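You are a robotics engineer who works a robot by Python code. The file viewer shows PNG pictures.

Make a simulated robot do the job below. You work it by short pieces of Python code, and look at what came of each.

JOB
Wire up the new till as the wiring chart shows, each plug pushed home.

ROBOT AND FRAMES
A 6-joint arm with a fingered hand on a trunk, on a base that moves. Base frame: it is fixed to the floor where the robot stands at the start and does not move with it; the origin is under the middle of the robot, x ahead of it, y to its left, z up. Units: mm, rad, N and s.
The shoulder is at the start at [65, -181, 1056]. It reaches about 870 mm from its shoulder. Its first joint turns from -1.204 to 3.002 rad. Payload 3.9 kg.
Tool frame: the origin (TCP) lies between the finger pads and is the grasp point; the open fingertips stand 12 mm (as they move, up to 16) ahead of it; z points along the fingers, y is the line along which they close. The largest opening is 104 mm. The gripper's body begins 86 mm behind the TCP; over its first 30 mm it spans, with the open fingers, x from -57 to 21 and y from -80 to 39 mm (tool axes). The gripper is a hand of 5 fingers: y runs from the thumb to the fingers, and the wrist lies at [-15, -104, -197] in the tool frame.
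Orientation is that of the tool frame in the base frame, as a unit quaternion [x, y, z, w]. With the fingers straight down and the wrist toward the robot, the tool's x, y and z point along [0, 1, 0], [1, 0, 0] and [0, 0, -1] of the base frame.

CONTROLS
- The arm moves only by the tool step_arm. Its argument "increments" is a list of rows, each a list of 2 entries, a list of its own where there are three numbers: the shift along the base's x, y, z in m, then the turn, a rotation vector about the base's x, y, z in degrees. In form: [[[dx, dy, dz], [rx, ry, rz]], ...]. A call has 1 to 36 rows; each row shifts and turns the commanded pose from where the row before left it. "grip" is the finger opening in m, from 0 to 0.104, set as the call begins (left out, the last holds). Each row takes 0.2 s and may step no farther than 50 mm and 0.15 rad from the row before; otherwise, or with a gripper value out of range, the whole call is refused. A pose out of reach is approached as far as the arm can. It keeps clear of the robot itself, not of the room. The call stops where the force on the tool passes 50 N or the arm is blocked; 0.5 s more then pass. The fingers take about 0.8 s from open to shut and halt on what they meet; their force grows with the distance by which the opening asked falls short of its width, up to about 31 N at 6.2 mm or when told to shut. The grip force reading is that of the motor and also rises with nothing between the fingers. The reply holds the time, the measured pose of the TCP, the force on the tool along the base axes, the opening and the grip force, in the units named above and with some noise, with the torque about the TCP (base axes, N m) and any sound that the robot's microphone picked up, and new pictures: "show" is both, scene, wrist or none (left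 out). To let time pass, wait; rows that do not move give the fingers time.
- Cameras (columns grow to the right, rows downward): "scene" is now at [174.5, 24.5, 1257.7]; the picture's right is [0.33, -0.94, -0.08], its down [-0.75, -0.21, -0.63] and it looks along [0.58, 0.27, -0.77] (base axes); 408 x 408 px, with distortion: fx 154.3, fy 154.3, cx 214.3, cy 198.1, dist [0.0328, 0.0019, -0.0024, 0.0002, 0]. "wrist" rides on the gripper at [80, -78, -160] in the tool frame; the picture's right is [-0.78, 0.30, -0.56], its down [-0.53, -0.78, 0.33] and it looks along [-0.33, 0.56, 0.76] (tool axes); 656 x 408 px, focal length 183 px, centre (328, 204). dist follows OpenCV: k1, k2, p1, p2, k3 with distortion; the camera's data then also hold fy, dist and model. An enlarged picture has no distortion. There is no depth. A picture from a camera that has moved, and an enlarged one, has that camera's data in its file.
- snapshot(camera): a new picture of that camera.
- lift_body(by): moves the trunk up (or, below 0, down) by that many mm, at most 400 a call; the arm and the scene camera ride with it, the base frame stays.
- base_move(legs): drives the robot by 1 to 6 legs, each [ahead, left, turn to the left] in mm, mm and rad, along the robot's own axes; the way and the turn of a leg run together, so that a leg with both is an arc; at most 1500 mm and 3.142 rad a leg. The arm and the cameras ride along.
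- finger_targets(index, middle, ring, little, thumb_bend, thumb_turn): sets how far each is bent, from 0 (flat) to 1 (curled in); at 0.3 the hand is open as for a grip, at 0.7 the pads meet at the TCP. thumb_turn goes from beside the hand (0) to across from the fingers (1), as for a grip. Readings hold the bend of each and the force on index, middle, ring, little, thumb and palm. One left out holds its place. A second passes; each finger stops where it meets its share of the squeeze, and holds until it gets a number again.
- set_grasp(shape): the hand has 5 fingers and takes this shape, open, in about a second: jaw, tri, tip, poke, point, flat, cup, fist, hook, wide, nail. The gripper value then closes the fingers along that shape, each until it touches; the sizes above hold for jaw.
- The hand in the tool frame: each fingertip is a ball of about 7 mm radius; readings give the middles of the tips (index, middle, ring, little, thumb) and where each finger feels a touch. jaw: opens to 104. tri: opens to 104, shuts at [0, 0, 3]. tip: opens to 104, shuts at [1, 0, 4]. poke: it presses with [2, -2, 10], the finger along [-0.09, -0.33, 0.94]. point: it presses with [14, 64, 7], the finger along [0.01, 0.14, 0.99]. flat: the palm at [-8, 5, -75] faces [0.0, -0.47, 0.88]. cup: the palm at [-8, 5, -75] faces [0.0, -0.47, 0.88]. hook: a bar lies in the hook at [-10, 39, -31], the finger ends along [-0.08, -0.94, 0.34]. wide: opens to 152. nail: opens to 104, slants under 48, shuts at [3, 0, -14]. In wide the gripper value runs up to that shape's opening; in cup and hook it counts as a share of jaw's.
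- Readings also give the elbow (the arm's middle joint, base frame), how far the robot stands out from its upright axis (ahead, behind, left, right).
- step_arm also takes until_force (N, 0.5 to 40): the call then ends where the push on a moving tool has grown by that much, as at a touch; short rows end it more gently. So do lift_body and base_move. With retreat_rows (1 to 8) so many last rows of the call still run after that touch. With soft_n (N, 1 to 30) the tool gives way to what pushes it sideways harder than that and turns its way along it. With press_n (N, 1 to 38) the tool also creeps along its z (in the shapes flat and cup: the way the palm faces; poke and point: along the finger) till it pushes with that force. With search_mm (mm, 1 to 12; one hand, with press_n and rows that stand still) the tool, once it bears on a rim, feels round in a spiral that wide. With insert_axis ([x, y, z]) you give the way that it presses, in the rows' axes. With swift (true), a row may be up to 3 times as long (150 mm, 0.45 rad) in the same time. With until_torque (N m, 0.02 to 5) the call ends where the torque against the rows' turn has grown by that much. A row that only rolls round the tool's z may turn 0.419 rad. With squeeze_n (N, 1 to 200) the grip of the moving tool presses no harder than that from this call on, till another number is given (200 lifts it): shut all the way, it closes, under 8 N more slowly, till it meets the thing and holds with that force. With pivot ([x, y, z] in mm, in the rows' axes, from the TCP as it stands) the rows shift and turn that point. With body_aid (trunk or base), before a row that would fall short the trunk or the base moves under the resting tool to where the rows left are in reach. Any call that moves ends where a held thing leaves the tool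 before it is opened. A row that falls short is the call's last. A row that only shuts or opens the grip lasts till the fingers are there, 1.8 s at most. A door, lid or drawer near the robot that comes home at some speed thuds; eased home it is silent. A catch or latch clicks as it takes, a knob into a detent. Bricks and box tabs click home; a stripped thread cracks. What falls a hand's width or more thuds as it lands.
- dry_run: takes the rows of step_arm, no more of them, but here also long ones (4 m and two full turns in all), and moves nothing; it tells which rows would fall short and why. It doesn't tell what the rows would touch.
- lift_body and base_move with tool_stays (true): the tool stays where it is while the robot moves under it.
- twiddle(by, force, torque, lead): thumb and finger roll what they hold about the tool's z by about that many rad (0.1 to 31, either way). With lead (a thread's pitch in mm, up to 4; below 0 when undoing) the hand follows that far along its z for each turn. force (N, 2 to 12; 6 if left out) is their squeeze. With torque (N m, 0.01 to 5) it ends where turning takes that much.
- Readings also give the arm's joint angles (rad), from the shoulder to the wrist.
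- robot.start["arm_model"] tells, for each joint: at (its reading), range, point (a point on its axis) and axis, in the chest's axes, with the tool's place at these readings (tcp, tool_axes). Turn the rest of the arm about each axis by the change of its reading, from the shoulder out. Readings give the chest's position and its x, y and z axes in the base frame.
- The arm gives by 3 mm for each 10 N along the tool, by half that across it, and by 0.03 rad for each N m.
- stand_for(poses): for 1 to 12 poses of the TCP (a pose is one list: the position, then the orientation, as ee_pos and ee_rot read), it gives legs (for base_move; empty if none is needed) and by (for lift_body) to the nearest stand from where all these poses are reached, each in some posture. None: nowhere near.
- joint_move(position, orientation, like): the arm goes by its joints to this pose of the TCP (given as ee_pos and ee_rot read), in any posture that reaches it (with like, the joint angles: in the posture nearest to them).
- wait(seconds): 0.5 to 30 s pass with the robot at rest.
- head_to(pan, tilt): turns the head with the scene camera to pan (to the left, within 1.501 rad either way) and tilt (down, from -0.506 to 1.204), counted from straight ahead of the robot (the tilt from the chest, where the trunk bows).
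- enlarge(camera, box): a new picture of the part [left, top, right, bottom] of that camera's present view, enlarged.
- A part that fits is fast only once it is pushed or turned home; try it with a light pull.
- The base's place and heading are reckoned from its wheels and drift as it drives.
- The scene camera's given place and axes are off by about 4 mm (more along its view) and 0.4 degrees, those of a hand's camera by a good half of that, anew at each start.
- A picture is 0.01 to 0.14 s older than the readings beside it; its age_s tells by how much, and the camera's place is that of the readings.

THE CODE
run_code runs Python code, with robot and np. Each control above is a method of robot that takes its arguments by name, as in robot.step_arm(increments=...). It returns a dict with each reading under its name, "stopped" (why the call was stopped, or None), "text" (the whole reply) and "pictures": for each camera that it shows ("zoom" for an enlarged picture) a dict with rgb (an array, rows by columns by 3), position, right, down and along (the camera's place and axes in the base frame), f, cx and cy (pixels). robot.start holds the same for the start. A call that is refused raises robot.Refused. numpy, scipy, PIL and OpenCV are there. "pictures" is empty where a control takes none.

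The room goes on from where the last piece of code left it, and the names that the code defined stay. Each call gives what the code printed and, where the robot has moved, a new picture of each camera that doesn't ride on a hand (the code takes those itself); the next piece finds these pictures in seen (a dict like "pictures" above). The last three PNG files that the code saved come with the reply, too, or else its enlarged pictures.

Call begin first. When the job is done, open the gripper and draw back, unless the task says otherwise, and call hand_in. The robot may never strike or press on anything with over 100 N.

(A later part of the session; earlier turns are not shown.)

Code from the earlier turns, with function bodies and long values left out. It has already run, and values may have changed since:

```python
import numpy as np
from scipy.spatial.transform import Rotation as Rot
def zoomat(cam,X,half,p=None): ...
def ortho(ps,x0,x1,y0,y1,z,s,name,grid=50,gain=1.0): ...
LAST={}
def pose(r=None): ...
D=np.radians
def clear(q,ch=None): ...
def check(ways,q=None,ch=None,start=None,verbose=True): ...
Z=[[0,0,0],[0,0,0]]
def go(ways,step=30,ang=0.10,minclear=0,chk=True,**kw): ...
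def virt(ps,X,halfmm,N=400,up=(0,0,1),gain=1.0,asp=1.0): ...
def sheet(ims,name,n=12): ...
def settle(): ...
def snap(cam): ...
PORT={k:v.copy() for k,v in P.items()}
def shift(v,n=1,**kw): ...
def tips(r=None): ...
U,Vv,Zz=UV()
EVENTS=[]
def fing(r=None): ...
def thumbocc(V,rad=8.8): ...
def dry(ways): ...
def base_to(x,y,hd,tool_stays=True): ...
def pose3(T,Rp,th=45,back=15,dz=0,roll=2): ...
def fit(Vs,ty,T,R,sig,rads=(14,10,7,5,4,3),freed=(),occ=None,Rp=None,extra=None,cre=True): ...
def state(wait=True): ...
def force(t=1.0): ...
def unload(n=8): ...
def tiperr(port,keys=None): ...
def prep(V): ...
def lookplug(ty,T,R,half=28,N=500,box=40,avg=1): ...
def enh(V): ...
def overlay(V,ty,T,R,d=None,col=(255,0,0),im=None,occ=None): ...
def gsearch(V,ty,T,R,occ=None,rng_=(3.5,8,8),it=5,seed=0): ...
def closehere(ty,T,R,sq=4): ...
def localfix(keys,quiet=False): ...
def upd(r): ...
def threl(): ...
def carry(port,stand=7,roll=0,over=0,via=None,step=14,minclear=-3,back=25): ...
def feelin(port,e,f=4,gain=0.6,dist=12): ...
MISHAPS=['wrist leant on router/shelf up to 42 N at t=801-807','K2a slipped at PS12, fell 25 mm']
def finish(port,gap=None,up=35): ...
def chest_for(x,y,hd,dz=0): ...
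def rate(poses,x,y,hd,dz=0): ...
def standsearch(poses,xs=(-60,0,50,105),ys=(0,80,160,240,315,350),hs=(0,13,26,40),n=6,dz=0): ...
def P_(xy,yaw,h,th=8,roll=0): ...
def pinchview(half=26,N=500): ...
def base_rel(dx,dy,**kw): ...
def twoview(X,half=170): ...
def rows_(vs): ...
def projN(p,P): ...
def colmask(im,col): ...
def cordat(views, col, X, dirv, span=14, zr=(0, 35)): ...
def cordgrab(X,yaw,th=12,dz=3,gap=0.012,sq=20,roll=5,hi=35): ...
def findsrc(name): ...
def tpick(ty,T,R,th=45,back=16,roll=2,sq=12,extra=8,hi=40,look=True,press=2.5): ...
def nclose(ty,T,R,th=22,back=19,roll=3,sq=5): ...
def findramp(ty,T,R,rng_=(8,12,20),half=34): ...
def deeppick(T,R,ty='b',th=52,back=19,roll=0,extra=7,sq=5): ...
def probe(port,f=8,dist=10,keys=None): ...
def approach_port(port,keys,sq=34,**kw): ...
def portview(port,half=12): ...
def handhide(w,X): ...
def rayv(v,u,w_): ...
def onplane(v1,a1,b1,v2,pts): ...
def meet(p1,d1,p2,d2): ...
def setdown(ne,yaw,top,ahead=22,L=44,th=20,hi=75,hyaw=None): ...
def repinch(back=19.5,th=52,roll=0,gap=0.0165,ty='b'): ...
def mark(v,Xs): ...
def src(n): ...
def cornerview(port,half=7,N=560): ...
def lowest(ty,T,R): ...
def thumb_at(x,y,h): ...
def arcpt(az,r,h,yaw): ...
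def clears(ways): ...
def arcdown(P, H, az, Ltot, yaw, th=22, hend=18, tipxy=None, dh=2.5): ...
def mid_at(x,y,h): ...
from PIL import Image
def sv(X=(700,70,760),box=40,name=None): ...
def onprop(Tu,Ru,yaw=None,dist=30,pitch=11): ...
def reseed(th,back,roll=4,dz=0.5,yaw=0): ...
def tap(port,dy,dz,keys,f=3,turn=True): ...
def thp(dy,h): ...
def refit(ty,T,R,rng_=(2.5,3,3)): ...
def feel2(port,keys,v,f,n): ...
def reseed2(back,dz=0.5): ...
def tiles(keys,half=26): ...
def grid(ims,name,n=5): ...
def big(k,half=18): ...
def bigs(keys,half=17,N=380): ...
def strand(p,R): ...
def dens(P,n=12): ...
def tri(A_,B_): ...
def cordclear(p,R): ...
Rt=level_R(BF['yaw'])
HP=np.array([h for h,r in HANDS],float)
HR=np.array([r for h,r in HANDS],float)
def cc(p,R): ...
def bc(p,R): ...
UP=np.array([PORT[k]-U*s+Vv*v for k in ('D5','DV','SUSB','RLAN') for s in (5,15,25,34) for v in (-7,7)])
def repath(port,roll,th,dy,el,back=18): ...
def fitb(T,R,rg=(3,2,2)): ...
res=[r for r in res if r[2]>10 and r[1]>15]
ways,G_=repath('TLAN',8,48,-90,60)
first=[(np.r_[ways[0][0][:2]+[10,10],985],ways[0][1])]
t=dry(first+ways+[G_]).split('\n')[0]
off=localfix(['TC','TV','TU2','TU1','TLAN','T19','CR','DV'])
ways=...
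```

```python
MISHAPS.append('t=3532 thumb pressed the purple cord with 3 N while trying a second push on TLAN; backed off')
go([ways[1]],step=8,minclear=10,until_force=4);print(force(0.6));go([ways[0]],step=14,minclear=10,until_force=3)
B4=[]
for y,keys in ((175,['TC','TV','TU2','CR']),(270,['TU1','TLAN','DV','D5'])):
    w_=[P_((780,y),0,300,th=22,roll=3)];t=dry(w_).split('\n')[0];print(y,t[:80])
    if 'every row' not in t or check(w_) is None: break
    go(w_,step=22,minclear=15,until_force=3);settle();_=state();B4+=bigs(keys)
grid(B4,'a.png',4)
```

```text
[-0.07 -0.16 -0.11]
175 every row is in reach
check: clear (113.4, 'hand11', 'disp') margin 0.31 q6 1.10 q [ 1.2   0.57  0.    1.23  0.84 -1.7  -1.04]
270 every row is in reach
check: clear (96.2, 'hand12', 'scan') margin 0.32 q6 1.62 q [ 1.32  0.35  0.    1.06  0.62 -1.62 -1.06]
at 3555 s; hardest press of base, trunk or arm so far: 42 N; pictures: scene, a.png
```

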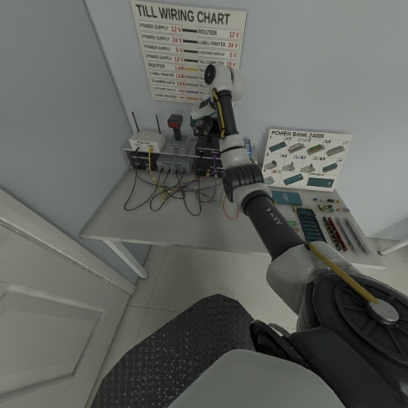

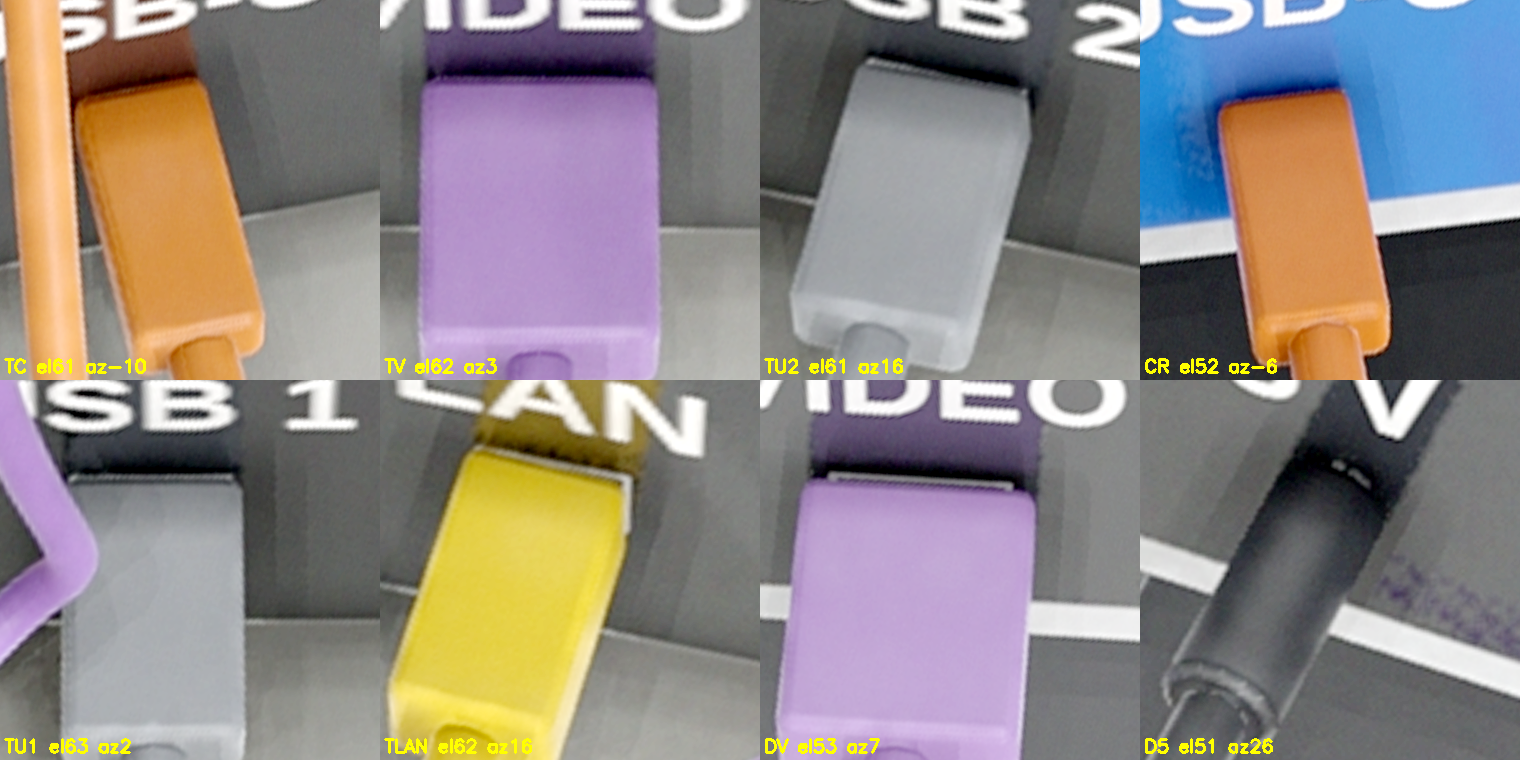

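```python
MISHAPS.append('that 3 N press drew DV out ~1.5 mm; pushed back')
Tt=PORT['DV']+off-U*1.5
pg,Rg=pose3(Tt,Rt,th=46,back=17,roll=3)
ways=[P_((745,215),0,250,th=35,roll=3),(pg+[-45,0,60],Rg),(pg+[-4,0,20],Rg)]
t=dry(ways+[(pg,Rg)]).split('\n')[0];print(t);c=check(ways+[(pg,Rg)]);print(cordclear(pg,Rg),cordclear(*ways[2]))
if 'every row' in t and c and c[0][0]>10:
    upd(robot.step_arm(increments=[Z],grip=0.030,squeeze_n=10))
    go(ways[:2],step=18,minclear=10,until_force=3);go(ways[2:],step=8,minclear=10,until_force=2);settle();_=state()
    V=lookplug('v',Tt,Rt);oc=thumbocc(V);T,R,sc,b=gsearch(V,'v',Tt,Rt,oc,(5,3,1.5));print(sc,b)
    p,Rm=pose();e=Rt.T@(p+Rm@tips().mean(0)-T);print(Rt.T@(T-Tt),e,LAST['mean force'])
    sheet([overlay(V,'v',T,R,occ=oc),pinchview(60)],'a.png')
```

```text
every row is in reach
check: clear (17.0, 'hand12', 'upper') margin 0.39 q6 1.05 q [ 0.85  0.49  0.    1.23  0.76 -1.05 -1.39]
{'G2': 157.0, 'K4': 37.0, 'PU': 33.0} {'G2': 163.0, 'K4': 54.0, 'PU': 51.0}
0.8516121983234578 [-1.18  4.2  -4.94  0.28  0.08]
[-1.94  0.61 -1.7 ] [-20.17   2.21  22.85] [-0.11, -0.34, 0.05]
at 3565 s; hardest press of base, trunk or arm so far: 42 N; pictures: scene, a.png
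```

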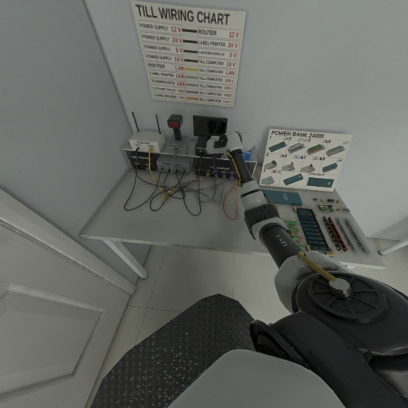

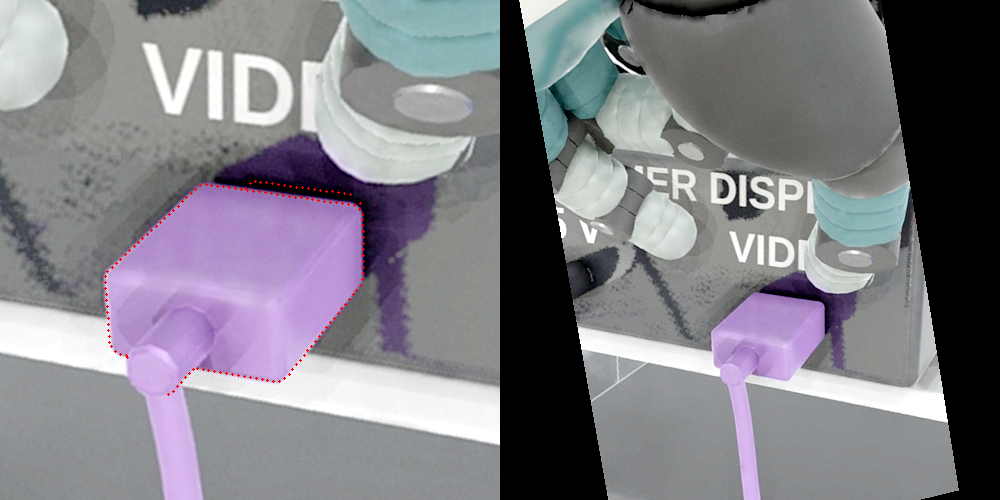

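```python
def fitp(ty,T,R,rg=(3,2,2)):
    V=lookplug(ty,T,R,half=26,box=34);oc=thumbocc(V);T0,R0,sc,b=gsearch(V,ty,T,R,oc,rg);T1,R1,_,x=fit(V,ty,T0,R0,[.3,.3,.3,.01,.01,.01],rads=(3,2,2),occ=oc)
    p,Rm=pose();e=R1.T@(p+Rm@tips().mean(0)-T1);print('score %.2f'%sc,'tips',e,np.degrees(Rot.from_matrix(R1).as_euler('ZYX')));return T1,R1,e,overlay(V,ty,T1,R1,occ=oc)
p,Rm=pose();e=R.T@(p+Rm@tips().mean(0)-T)
shift(R@np.array([-17-e[0],-e[1],-e[2]+2]),10,until_force=2);upd(robot.step_arm(increments=[Z]));_=state();T,R,e,im0=fitp('v',T,R)
shift(R@np.array([0,-e[1]*0.7,-e[2]*0.7]),3,until_force=2);upd(robot.step_arm(increments=[Z]));_=state();T,R,e,im0=fitp('v',T,R)
closehere('v',T,R,sq=8);print(force(0.6))
shift(Zz*1.5,2);upd(robot.step_arm(increments=[Z]*2,grip=0.0,squeeze_n=26));fing();print(force(0.6))
im1,e=tiperr('DV',['DV','D5','CR','TU1','TU2','TV','TC'])
sheet([im0,im1],'a.png')
```

```text
score 0.89 tips [-16.98  -0.3    2.05] [ 2.76 -5.58  0.74]
score 0.91 tips [-16.48   0.51   0.52] [ 2.77 -5.51  0.76]
t 3571.8 gap 18.9 gf 8.1 ff [6.3, 0.1, 0.0, 0.0, 6.6, 0.1] tips [[0.4, 14.9, 4.0], [0.6, -16.1, 3.3]] touch [-0.4, 10.1, 3.5] [0.2, -11.7, 2.7]
[ 0.11 -0.36  0.09]
t 3574.0 gap 15.6 gf 25.9 ff [24.0, 0.1, 0.1, 0.1, 24.4, 0.1] tips [[0.4, 14.9, 4.0], [-0.5, -14.6, 1.9]] touch [0.0, 11.2, 2.6] [-0.4, -10.0, 2.0]
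[ 0.67 -0.67 -0.8 ]
in hand: score 0.81 pinch [-17.25   0.26   0.85] ypr [ 1.13 -2.71 -0.11] moved [-0.3 -0.7  3.2 -1.1 -1. ]
  local ['TU1*', 'TU2*', 'TV*'] [1.57 1.45 0.13] rms 0.34
  tip error [ 5.44 -0.18  0.52]
at 3575 s; hardest press of base, trunk or arm so far: 42 N; pictures: scene, a.png
```

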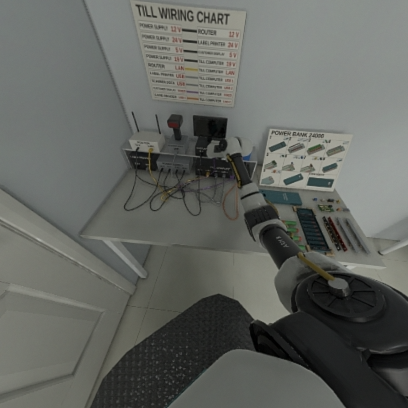

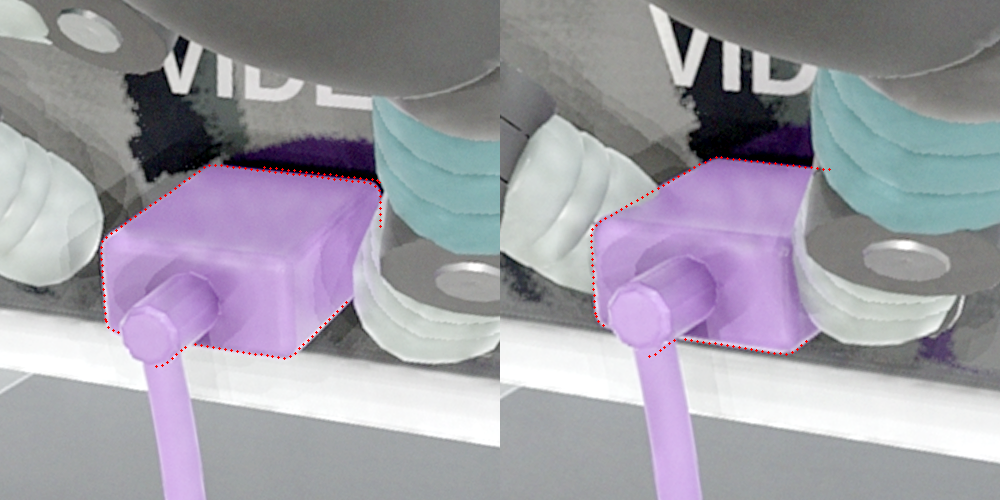

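```python
n0=len(EVENTS)
r=shift(U*15+Zz*1.2,17,until_force=19);print(r['wrist_force']);fing();print(EVENTS[n0:])
im,e=tiperr('DV',['DV','D5','CR','TU1','TU2','TV','TC']);print(np.array(LAST['mean force'])@Rt)
unload();upd(robot.step_arm(increments=[Z]*3,grip=0.031));shift([-2,0,18],5);go([ways[1]],step=12,minclear=10,until_force=3)
w_=[P_((760,250),0,260,th=30,roll=3),P_((780,270),0,300,th=22,roll=3)];print(dry(w_).split('\n')[0],clears(w_))
go(w_,step=22,minclear=15,until_force=3);settle();_=state()
grid([B4[6]]+bigs(['DV','D5','TLAN','TU1','T19']),'a.png',3)
```

```text
>> 3578.5 stopped in row 14: the force on the tool changed by as much as was asked; the commanded po {}
[-8.1, -1.2, 0.1]
t 3578.5 gap 15.8 gf 26.2 ff [25.1, 0.1, 0.0, 0.1, 27.2, 0.0] tips [[0.4, 13.9, 3.0], [2.7, -15.5, 1.8]] touch [0.5, 10.7, 3.0] [2.1, -9.9, 2.1]
[(3578.5, 'stopped in row 14: the force on the tool changed by as much as was asked; the commanded po', {})]
in hand: score 0.70 pinch [-16.77  -0.51   0.89] ypr [-0.87 -1.5   3.55] moved [-1.   1.4 -0.3 -0.4  2.5]
  local ['TU1*', 'TU2*', 'TV*'] [1.13 1.22 0.24] rms 0.47
  tip error [ 5.74 -0.17  0.45]
[-7.99 -1.65  0.65]
unloaded [-0.02  0.7  -0.53]
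every row is in reach {}
at 3594 s; hardest press of base, trunk or arm so far: 42 N; pictures: scene, a.png
```

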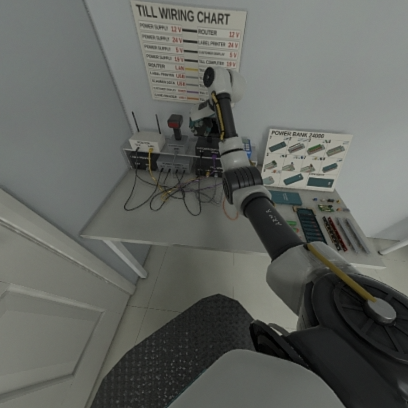

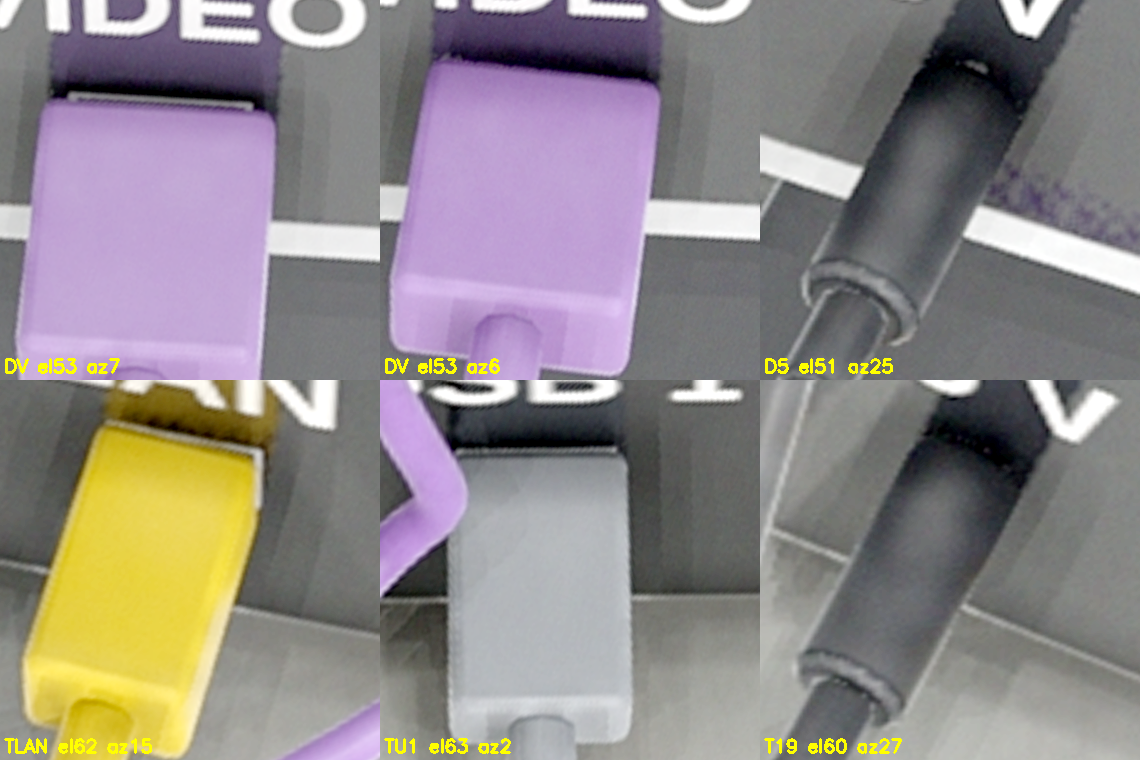

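```python
w_=[P_((765,175),0,290,th=24,roll=3),P_((745,130),0,260,th=25,roll=3),P_((745,20),0,260,th=32,roll=3)];t=dry(w_).split('\n')[0];print(t);c=check(w_)
if 'every row' in t and c and c[0][0]>20: go(w_,step=22,minclear=15,until_force=3)
upd(robot.set_grasp(shape='jaw'));upd(robot.step_arm(increments=[Z]*3,grip=0.09));_=state()
S=snap('scene');z=robot.enlarge(camera='scene',box=[125,0,255,110])['pictures']['zoom'];Image.fromarray(z['rgb']).resize((900,int(900*z['rgb'].shape[0]/z['rgb'].shape[1])),Image.LANCZOS).save('a.png')
tl=[zoomat('scene',[x,y,770],34,S) for x in (800,660,540) for y in (620,470,320,170,40)]
ortho([S]+tl,440,900,0,760,748,1.9,'b.png',gain=1.7,grid=200)
print([ev for ev in EVENTS if ev[0]>3302 and ev[2]])
```

```text
every row is in reach
IK fail at [ 743.63   19.82 1004.5 ] [ 0.5   1.24  0.    1.69  1.46 -1.17 -0.93] None
[]
at 3596 s; hardest press of base, trunk or arm so far: 42 N; pictures: scene, a.png, b.png
```

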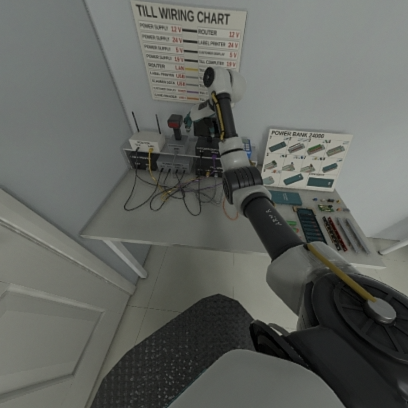

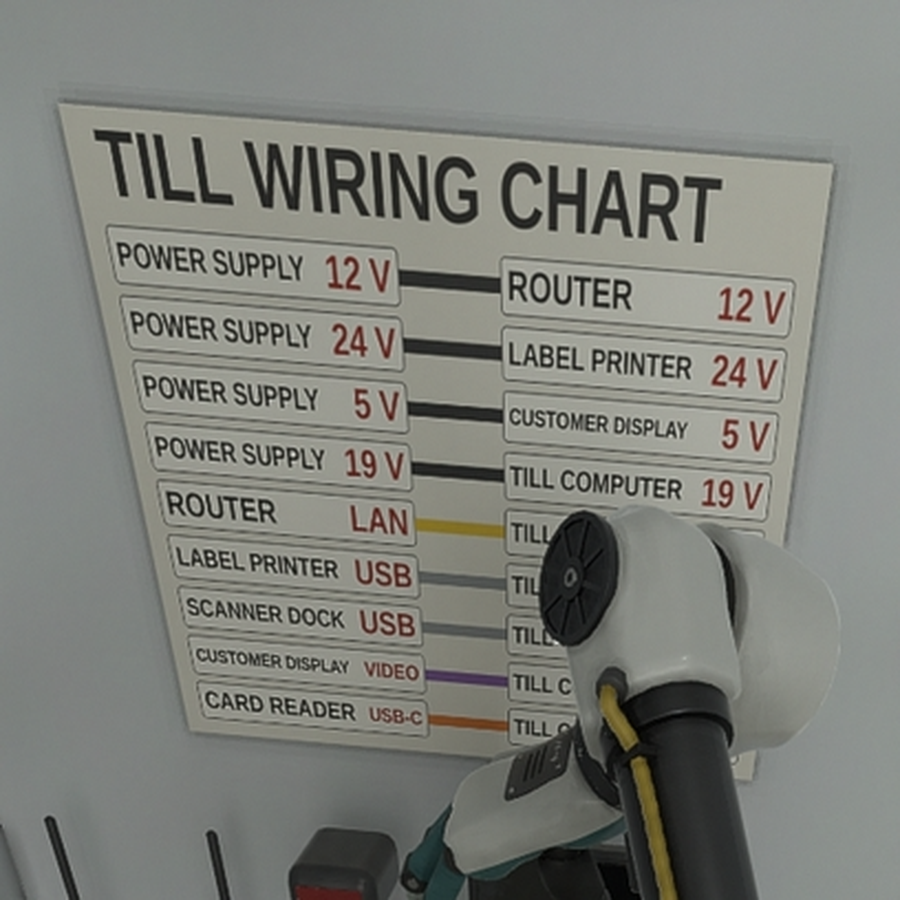

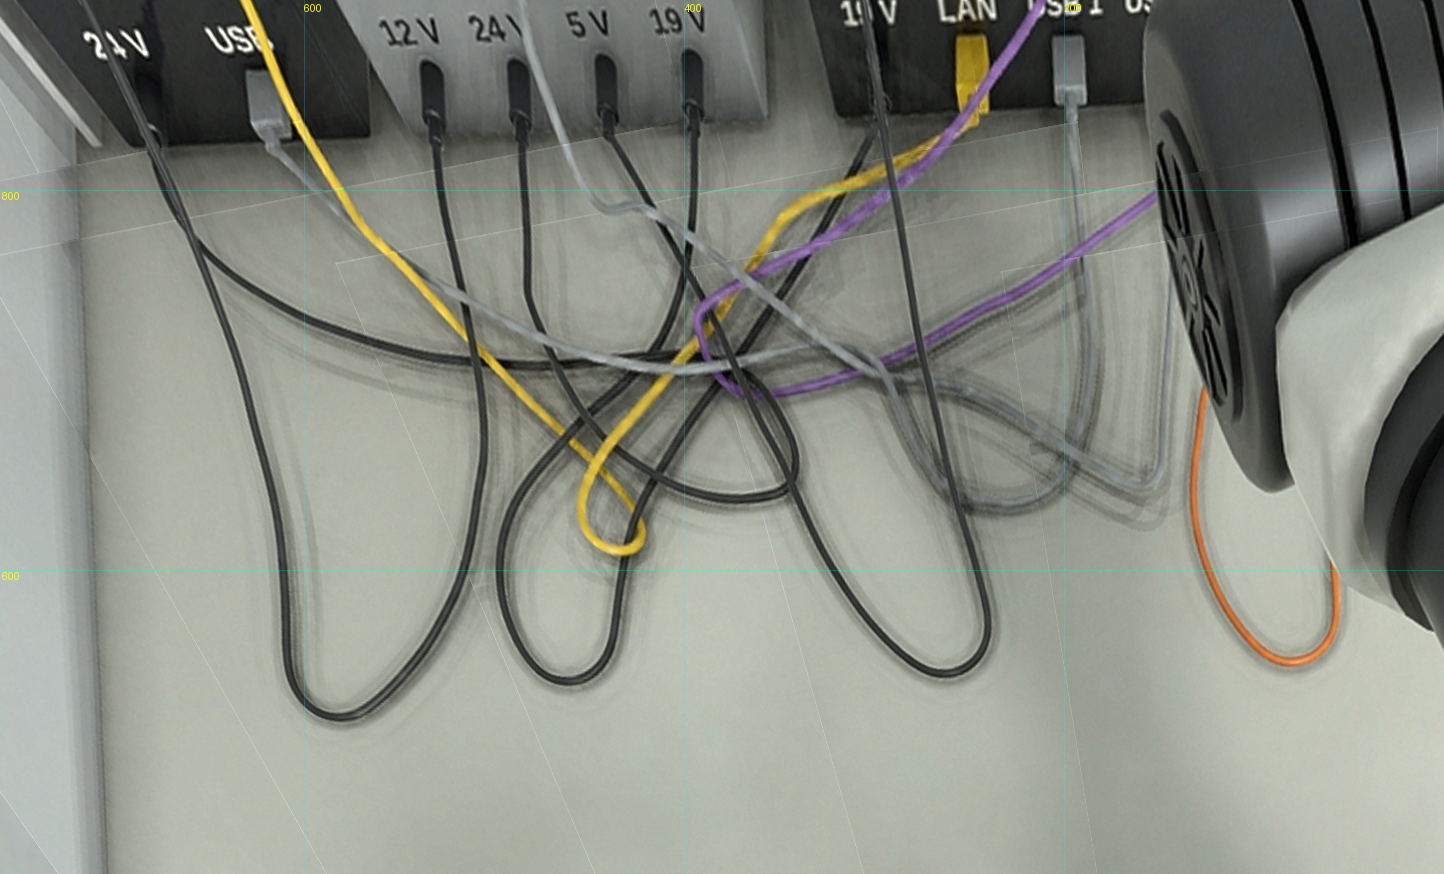

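```python
w=snap('wrist');X=np.array([700,300,756.]);a_=enh(prep(virt(zoomat('wrist',X,55,w),X,95,760)))
S=snap('scene');b_=enh(prep(virt(zoomat('scene',X,34,S),X,95,760)))
Image.fromarray(np.hstack([a_,b_])).save('a.png');print(LAST['finger forces'],LAST['wrist_force'])
```

```text
[0.0, 0.0, 0.1, 0.1, 0.0, 0.1] [-0.2, -0.8, -0.5]
at 3596 s; hardest press of base, trunk or arm so far: 42 N; pictures: a.png
```

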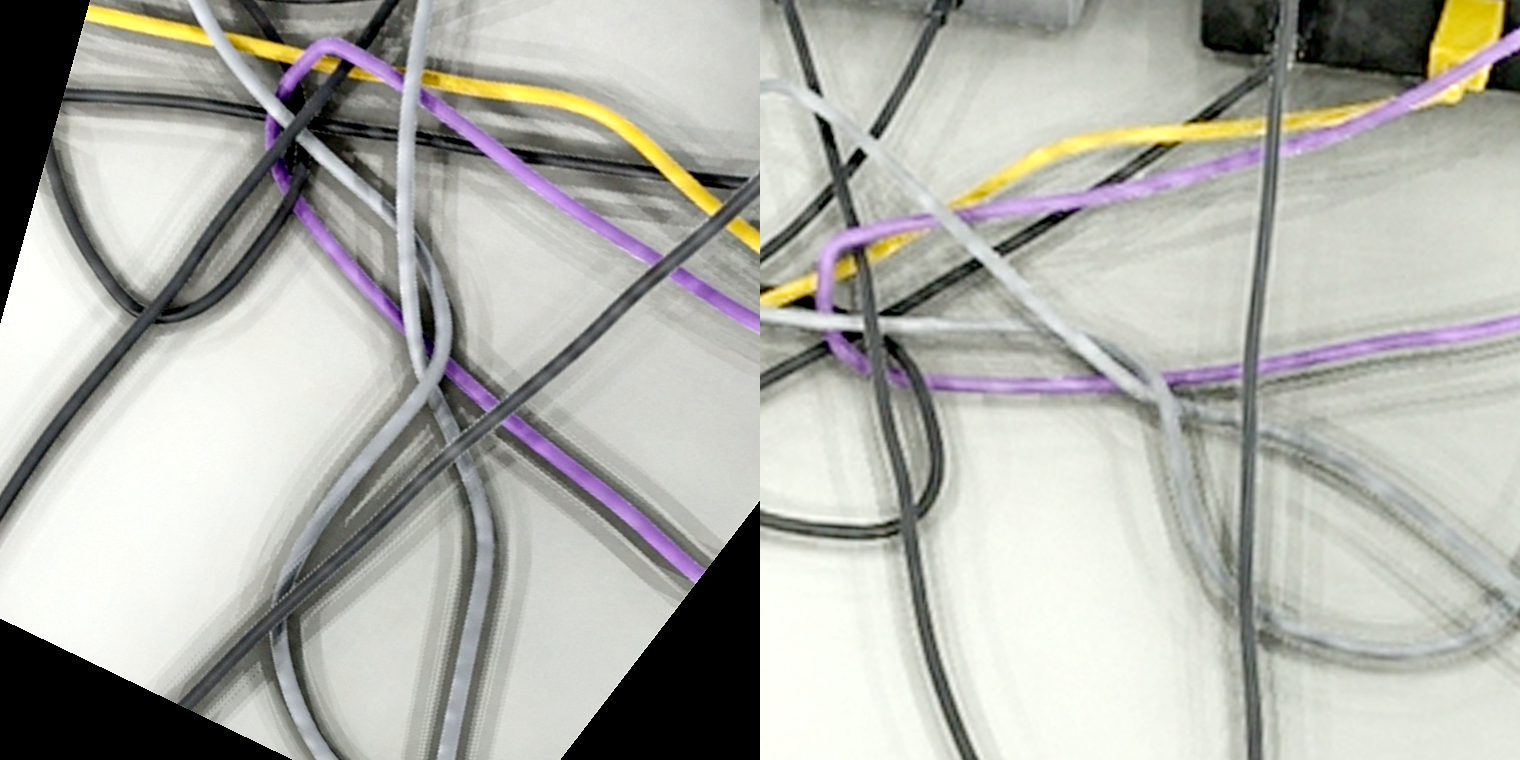

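```python
base_to(-85,130,38.4,tool_stays=False);_=state()
done=False
for tgt in (P_((560,40),-25,290,th=25,roll=3),P_((580,80),-30,290,th=25,roll=3),P_((620,120),-20,290,th=25,roll=3)):
    t=dry([tgt]).split('\n')[0];c=check([tgt]);print(t[:70])
    if 'every row' in t and c and c[0][0]>40: go([tgt],step=22,minclear=30,until_force=4);done=True;break
upd(robot.wait(seconds=5));_=state();print(done,LAST['ee_pos'],LAST['finger_gap'],LAST['mean force'])
S=snap('scene');w=snap('wrist')
X=np.array([830,350,830.]);a_=virt(zoomat('scene',X,75,S),X,400,1100)['rgb'][250:900]
Image.fromarray(np.clip(a_*1.5,0,255).astype(np.uint8)).save('a.png')
Image.fromarray(w['rgb']).resize((1312,816)).save('b.png')
Image.fromarray(np.hstack([np.array(Image.fromarray(robot.start['pictures']['scene']['rgb']).resize((700,700))),np.array(Image.fromarray(S['rgb']).resize((700,700)))])).save('c.png')
```

```text
[-81.9, 137.9, 0.678] [1.299, 0.342, 0.0, 1.101, 0.611, -1.632, -1.037] [364.1, 120.9, 1063.6] [689.6, 296.0, 1041.6]
IK fail at [ 585.12   91.36 1036.05] [ 0.57  1.1   0.    1.99  1.1  -1.42 -0.32] None
would fall short: row 2 (row 2: the arm can't take that pose from this
IK fail at [ 579.1    80.3  1034.64] [ 0.49  1.16  0.    2.07  0.99 -1.41 -0.11] None
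would fall short: row 2 (row 2: the arm can't take that pose from this
check: clear (167.8, 'hand12', 'scan') margin 0.31 q6 1.52 q [ 0.67  0.96  0.    1.92  0.97 -1.52 -0.39]
every row is in reach
True [617.01, 120.49, 1035.49] 89.2 [-0.11, -0.25, -0.21]
at 3612 s; hardest press of base, trunk or arm so far: 42 N; pictures: scene, a.png, b.png, c.png
```

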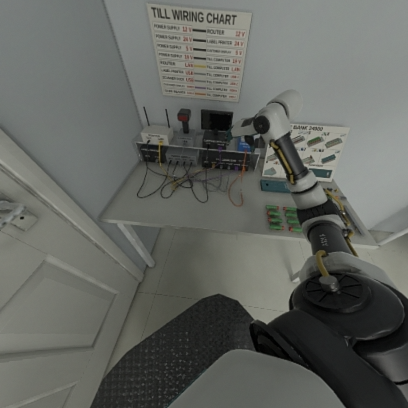

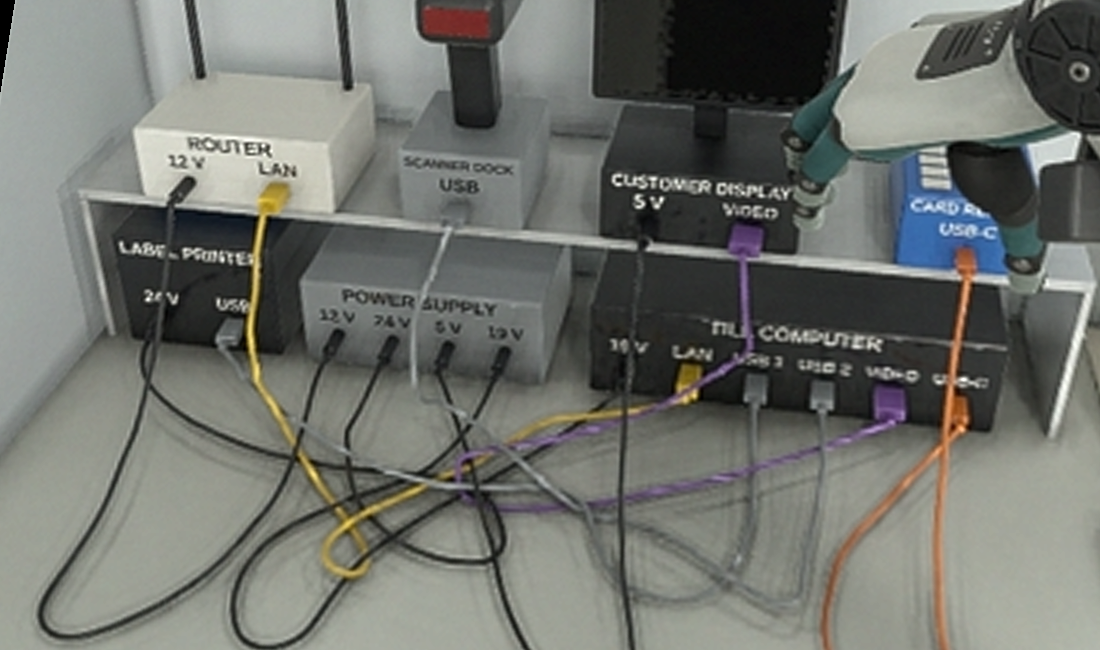

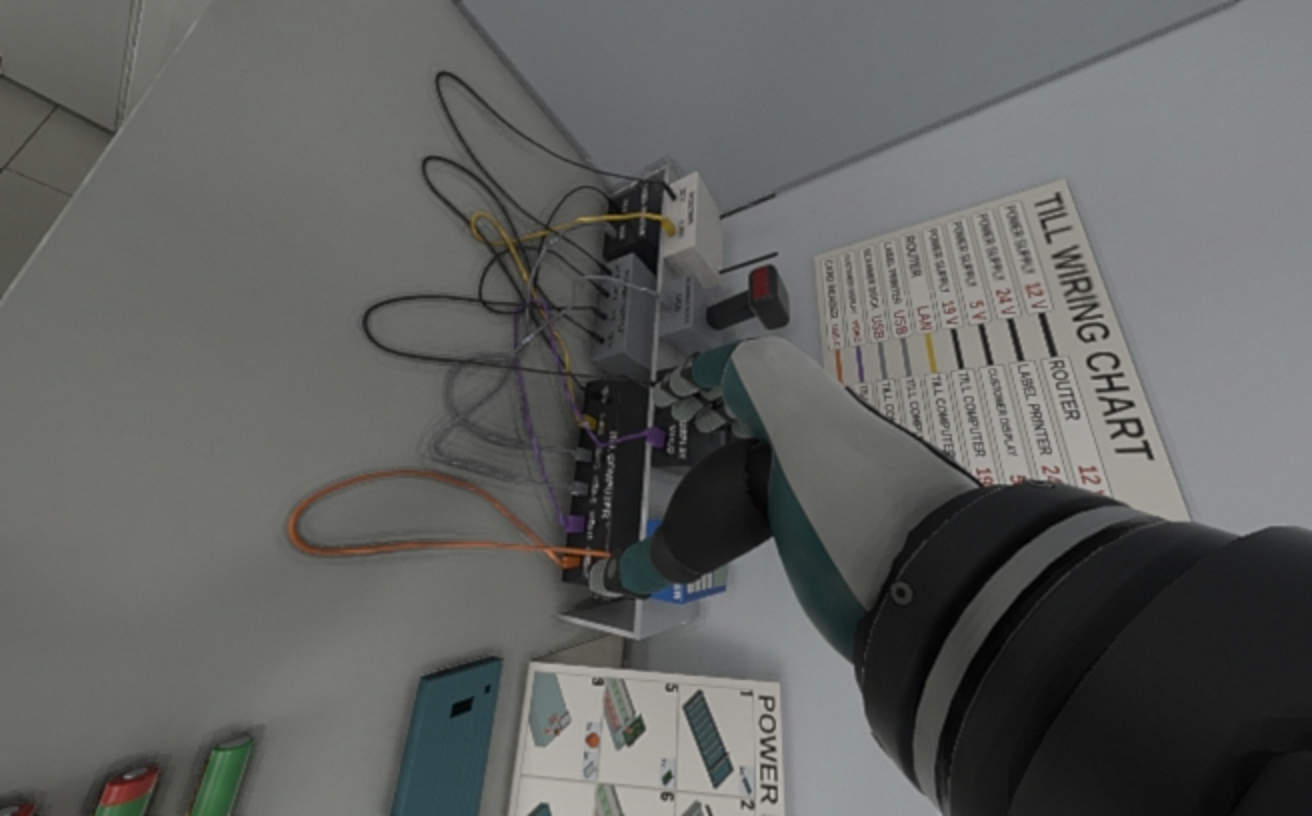

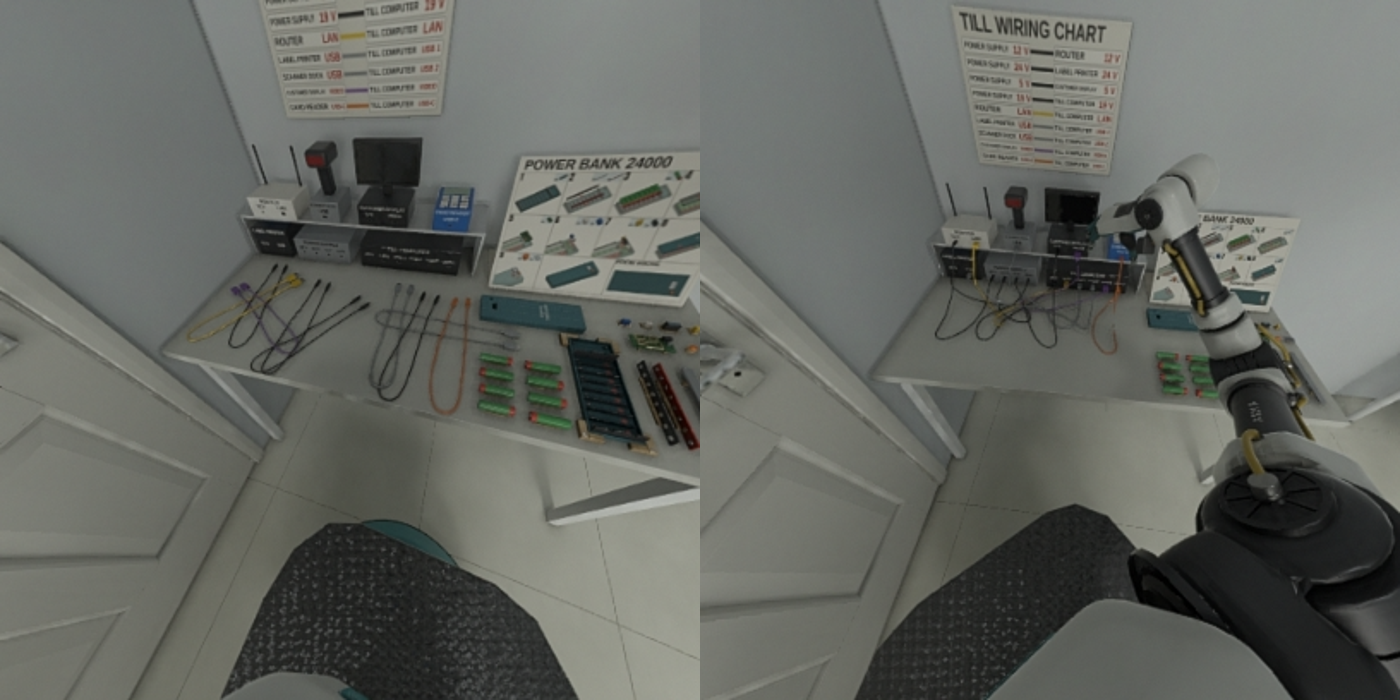

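Request:
hand_in()

```text
Handed in.
```

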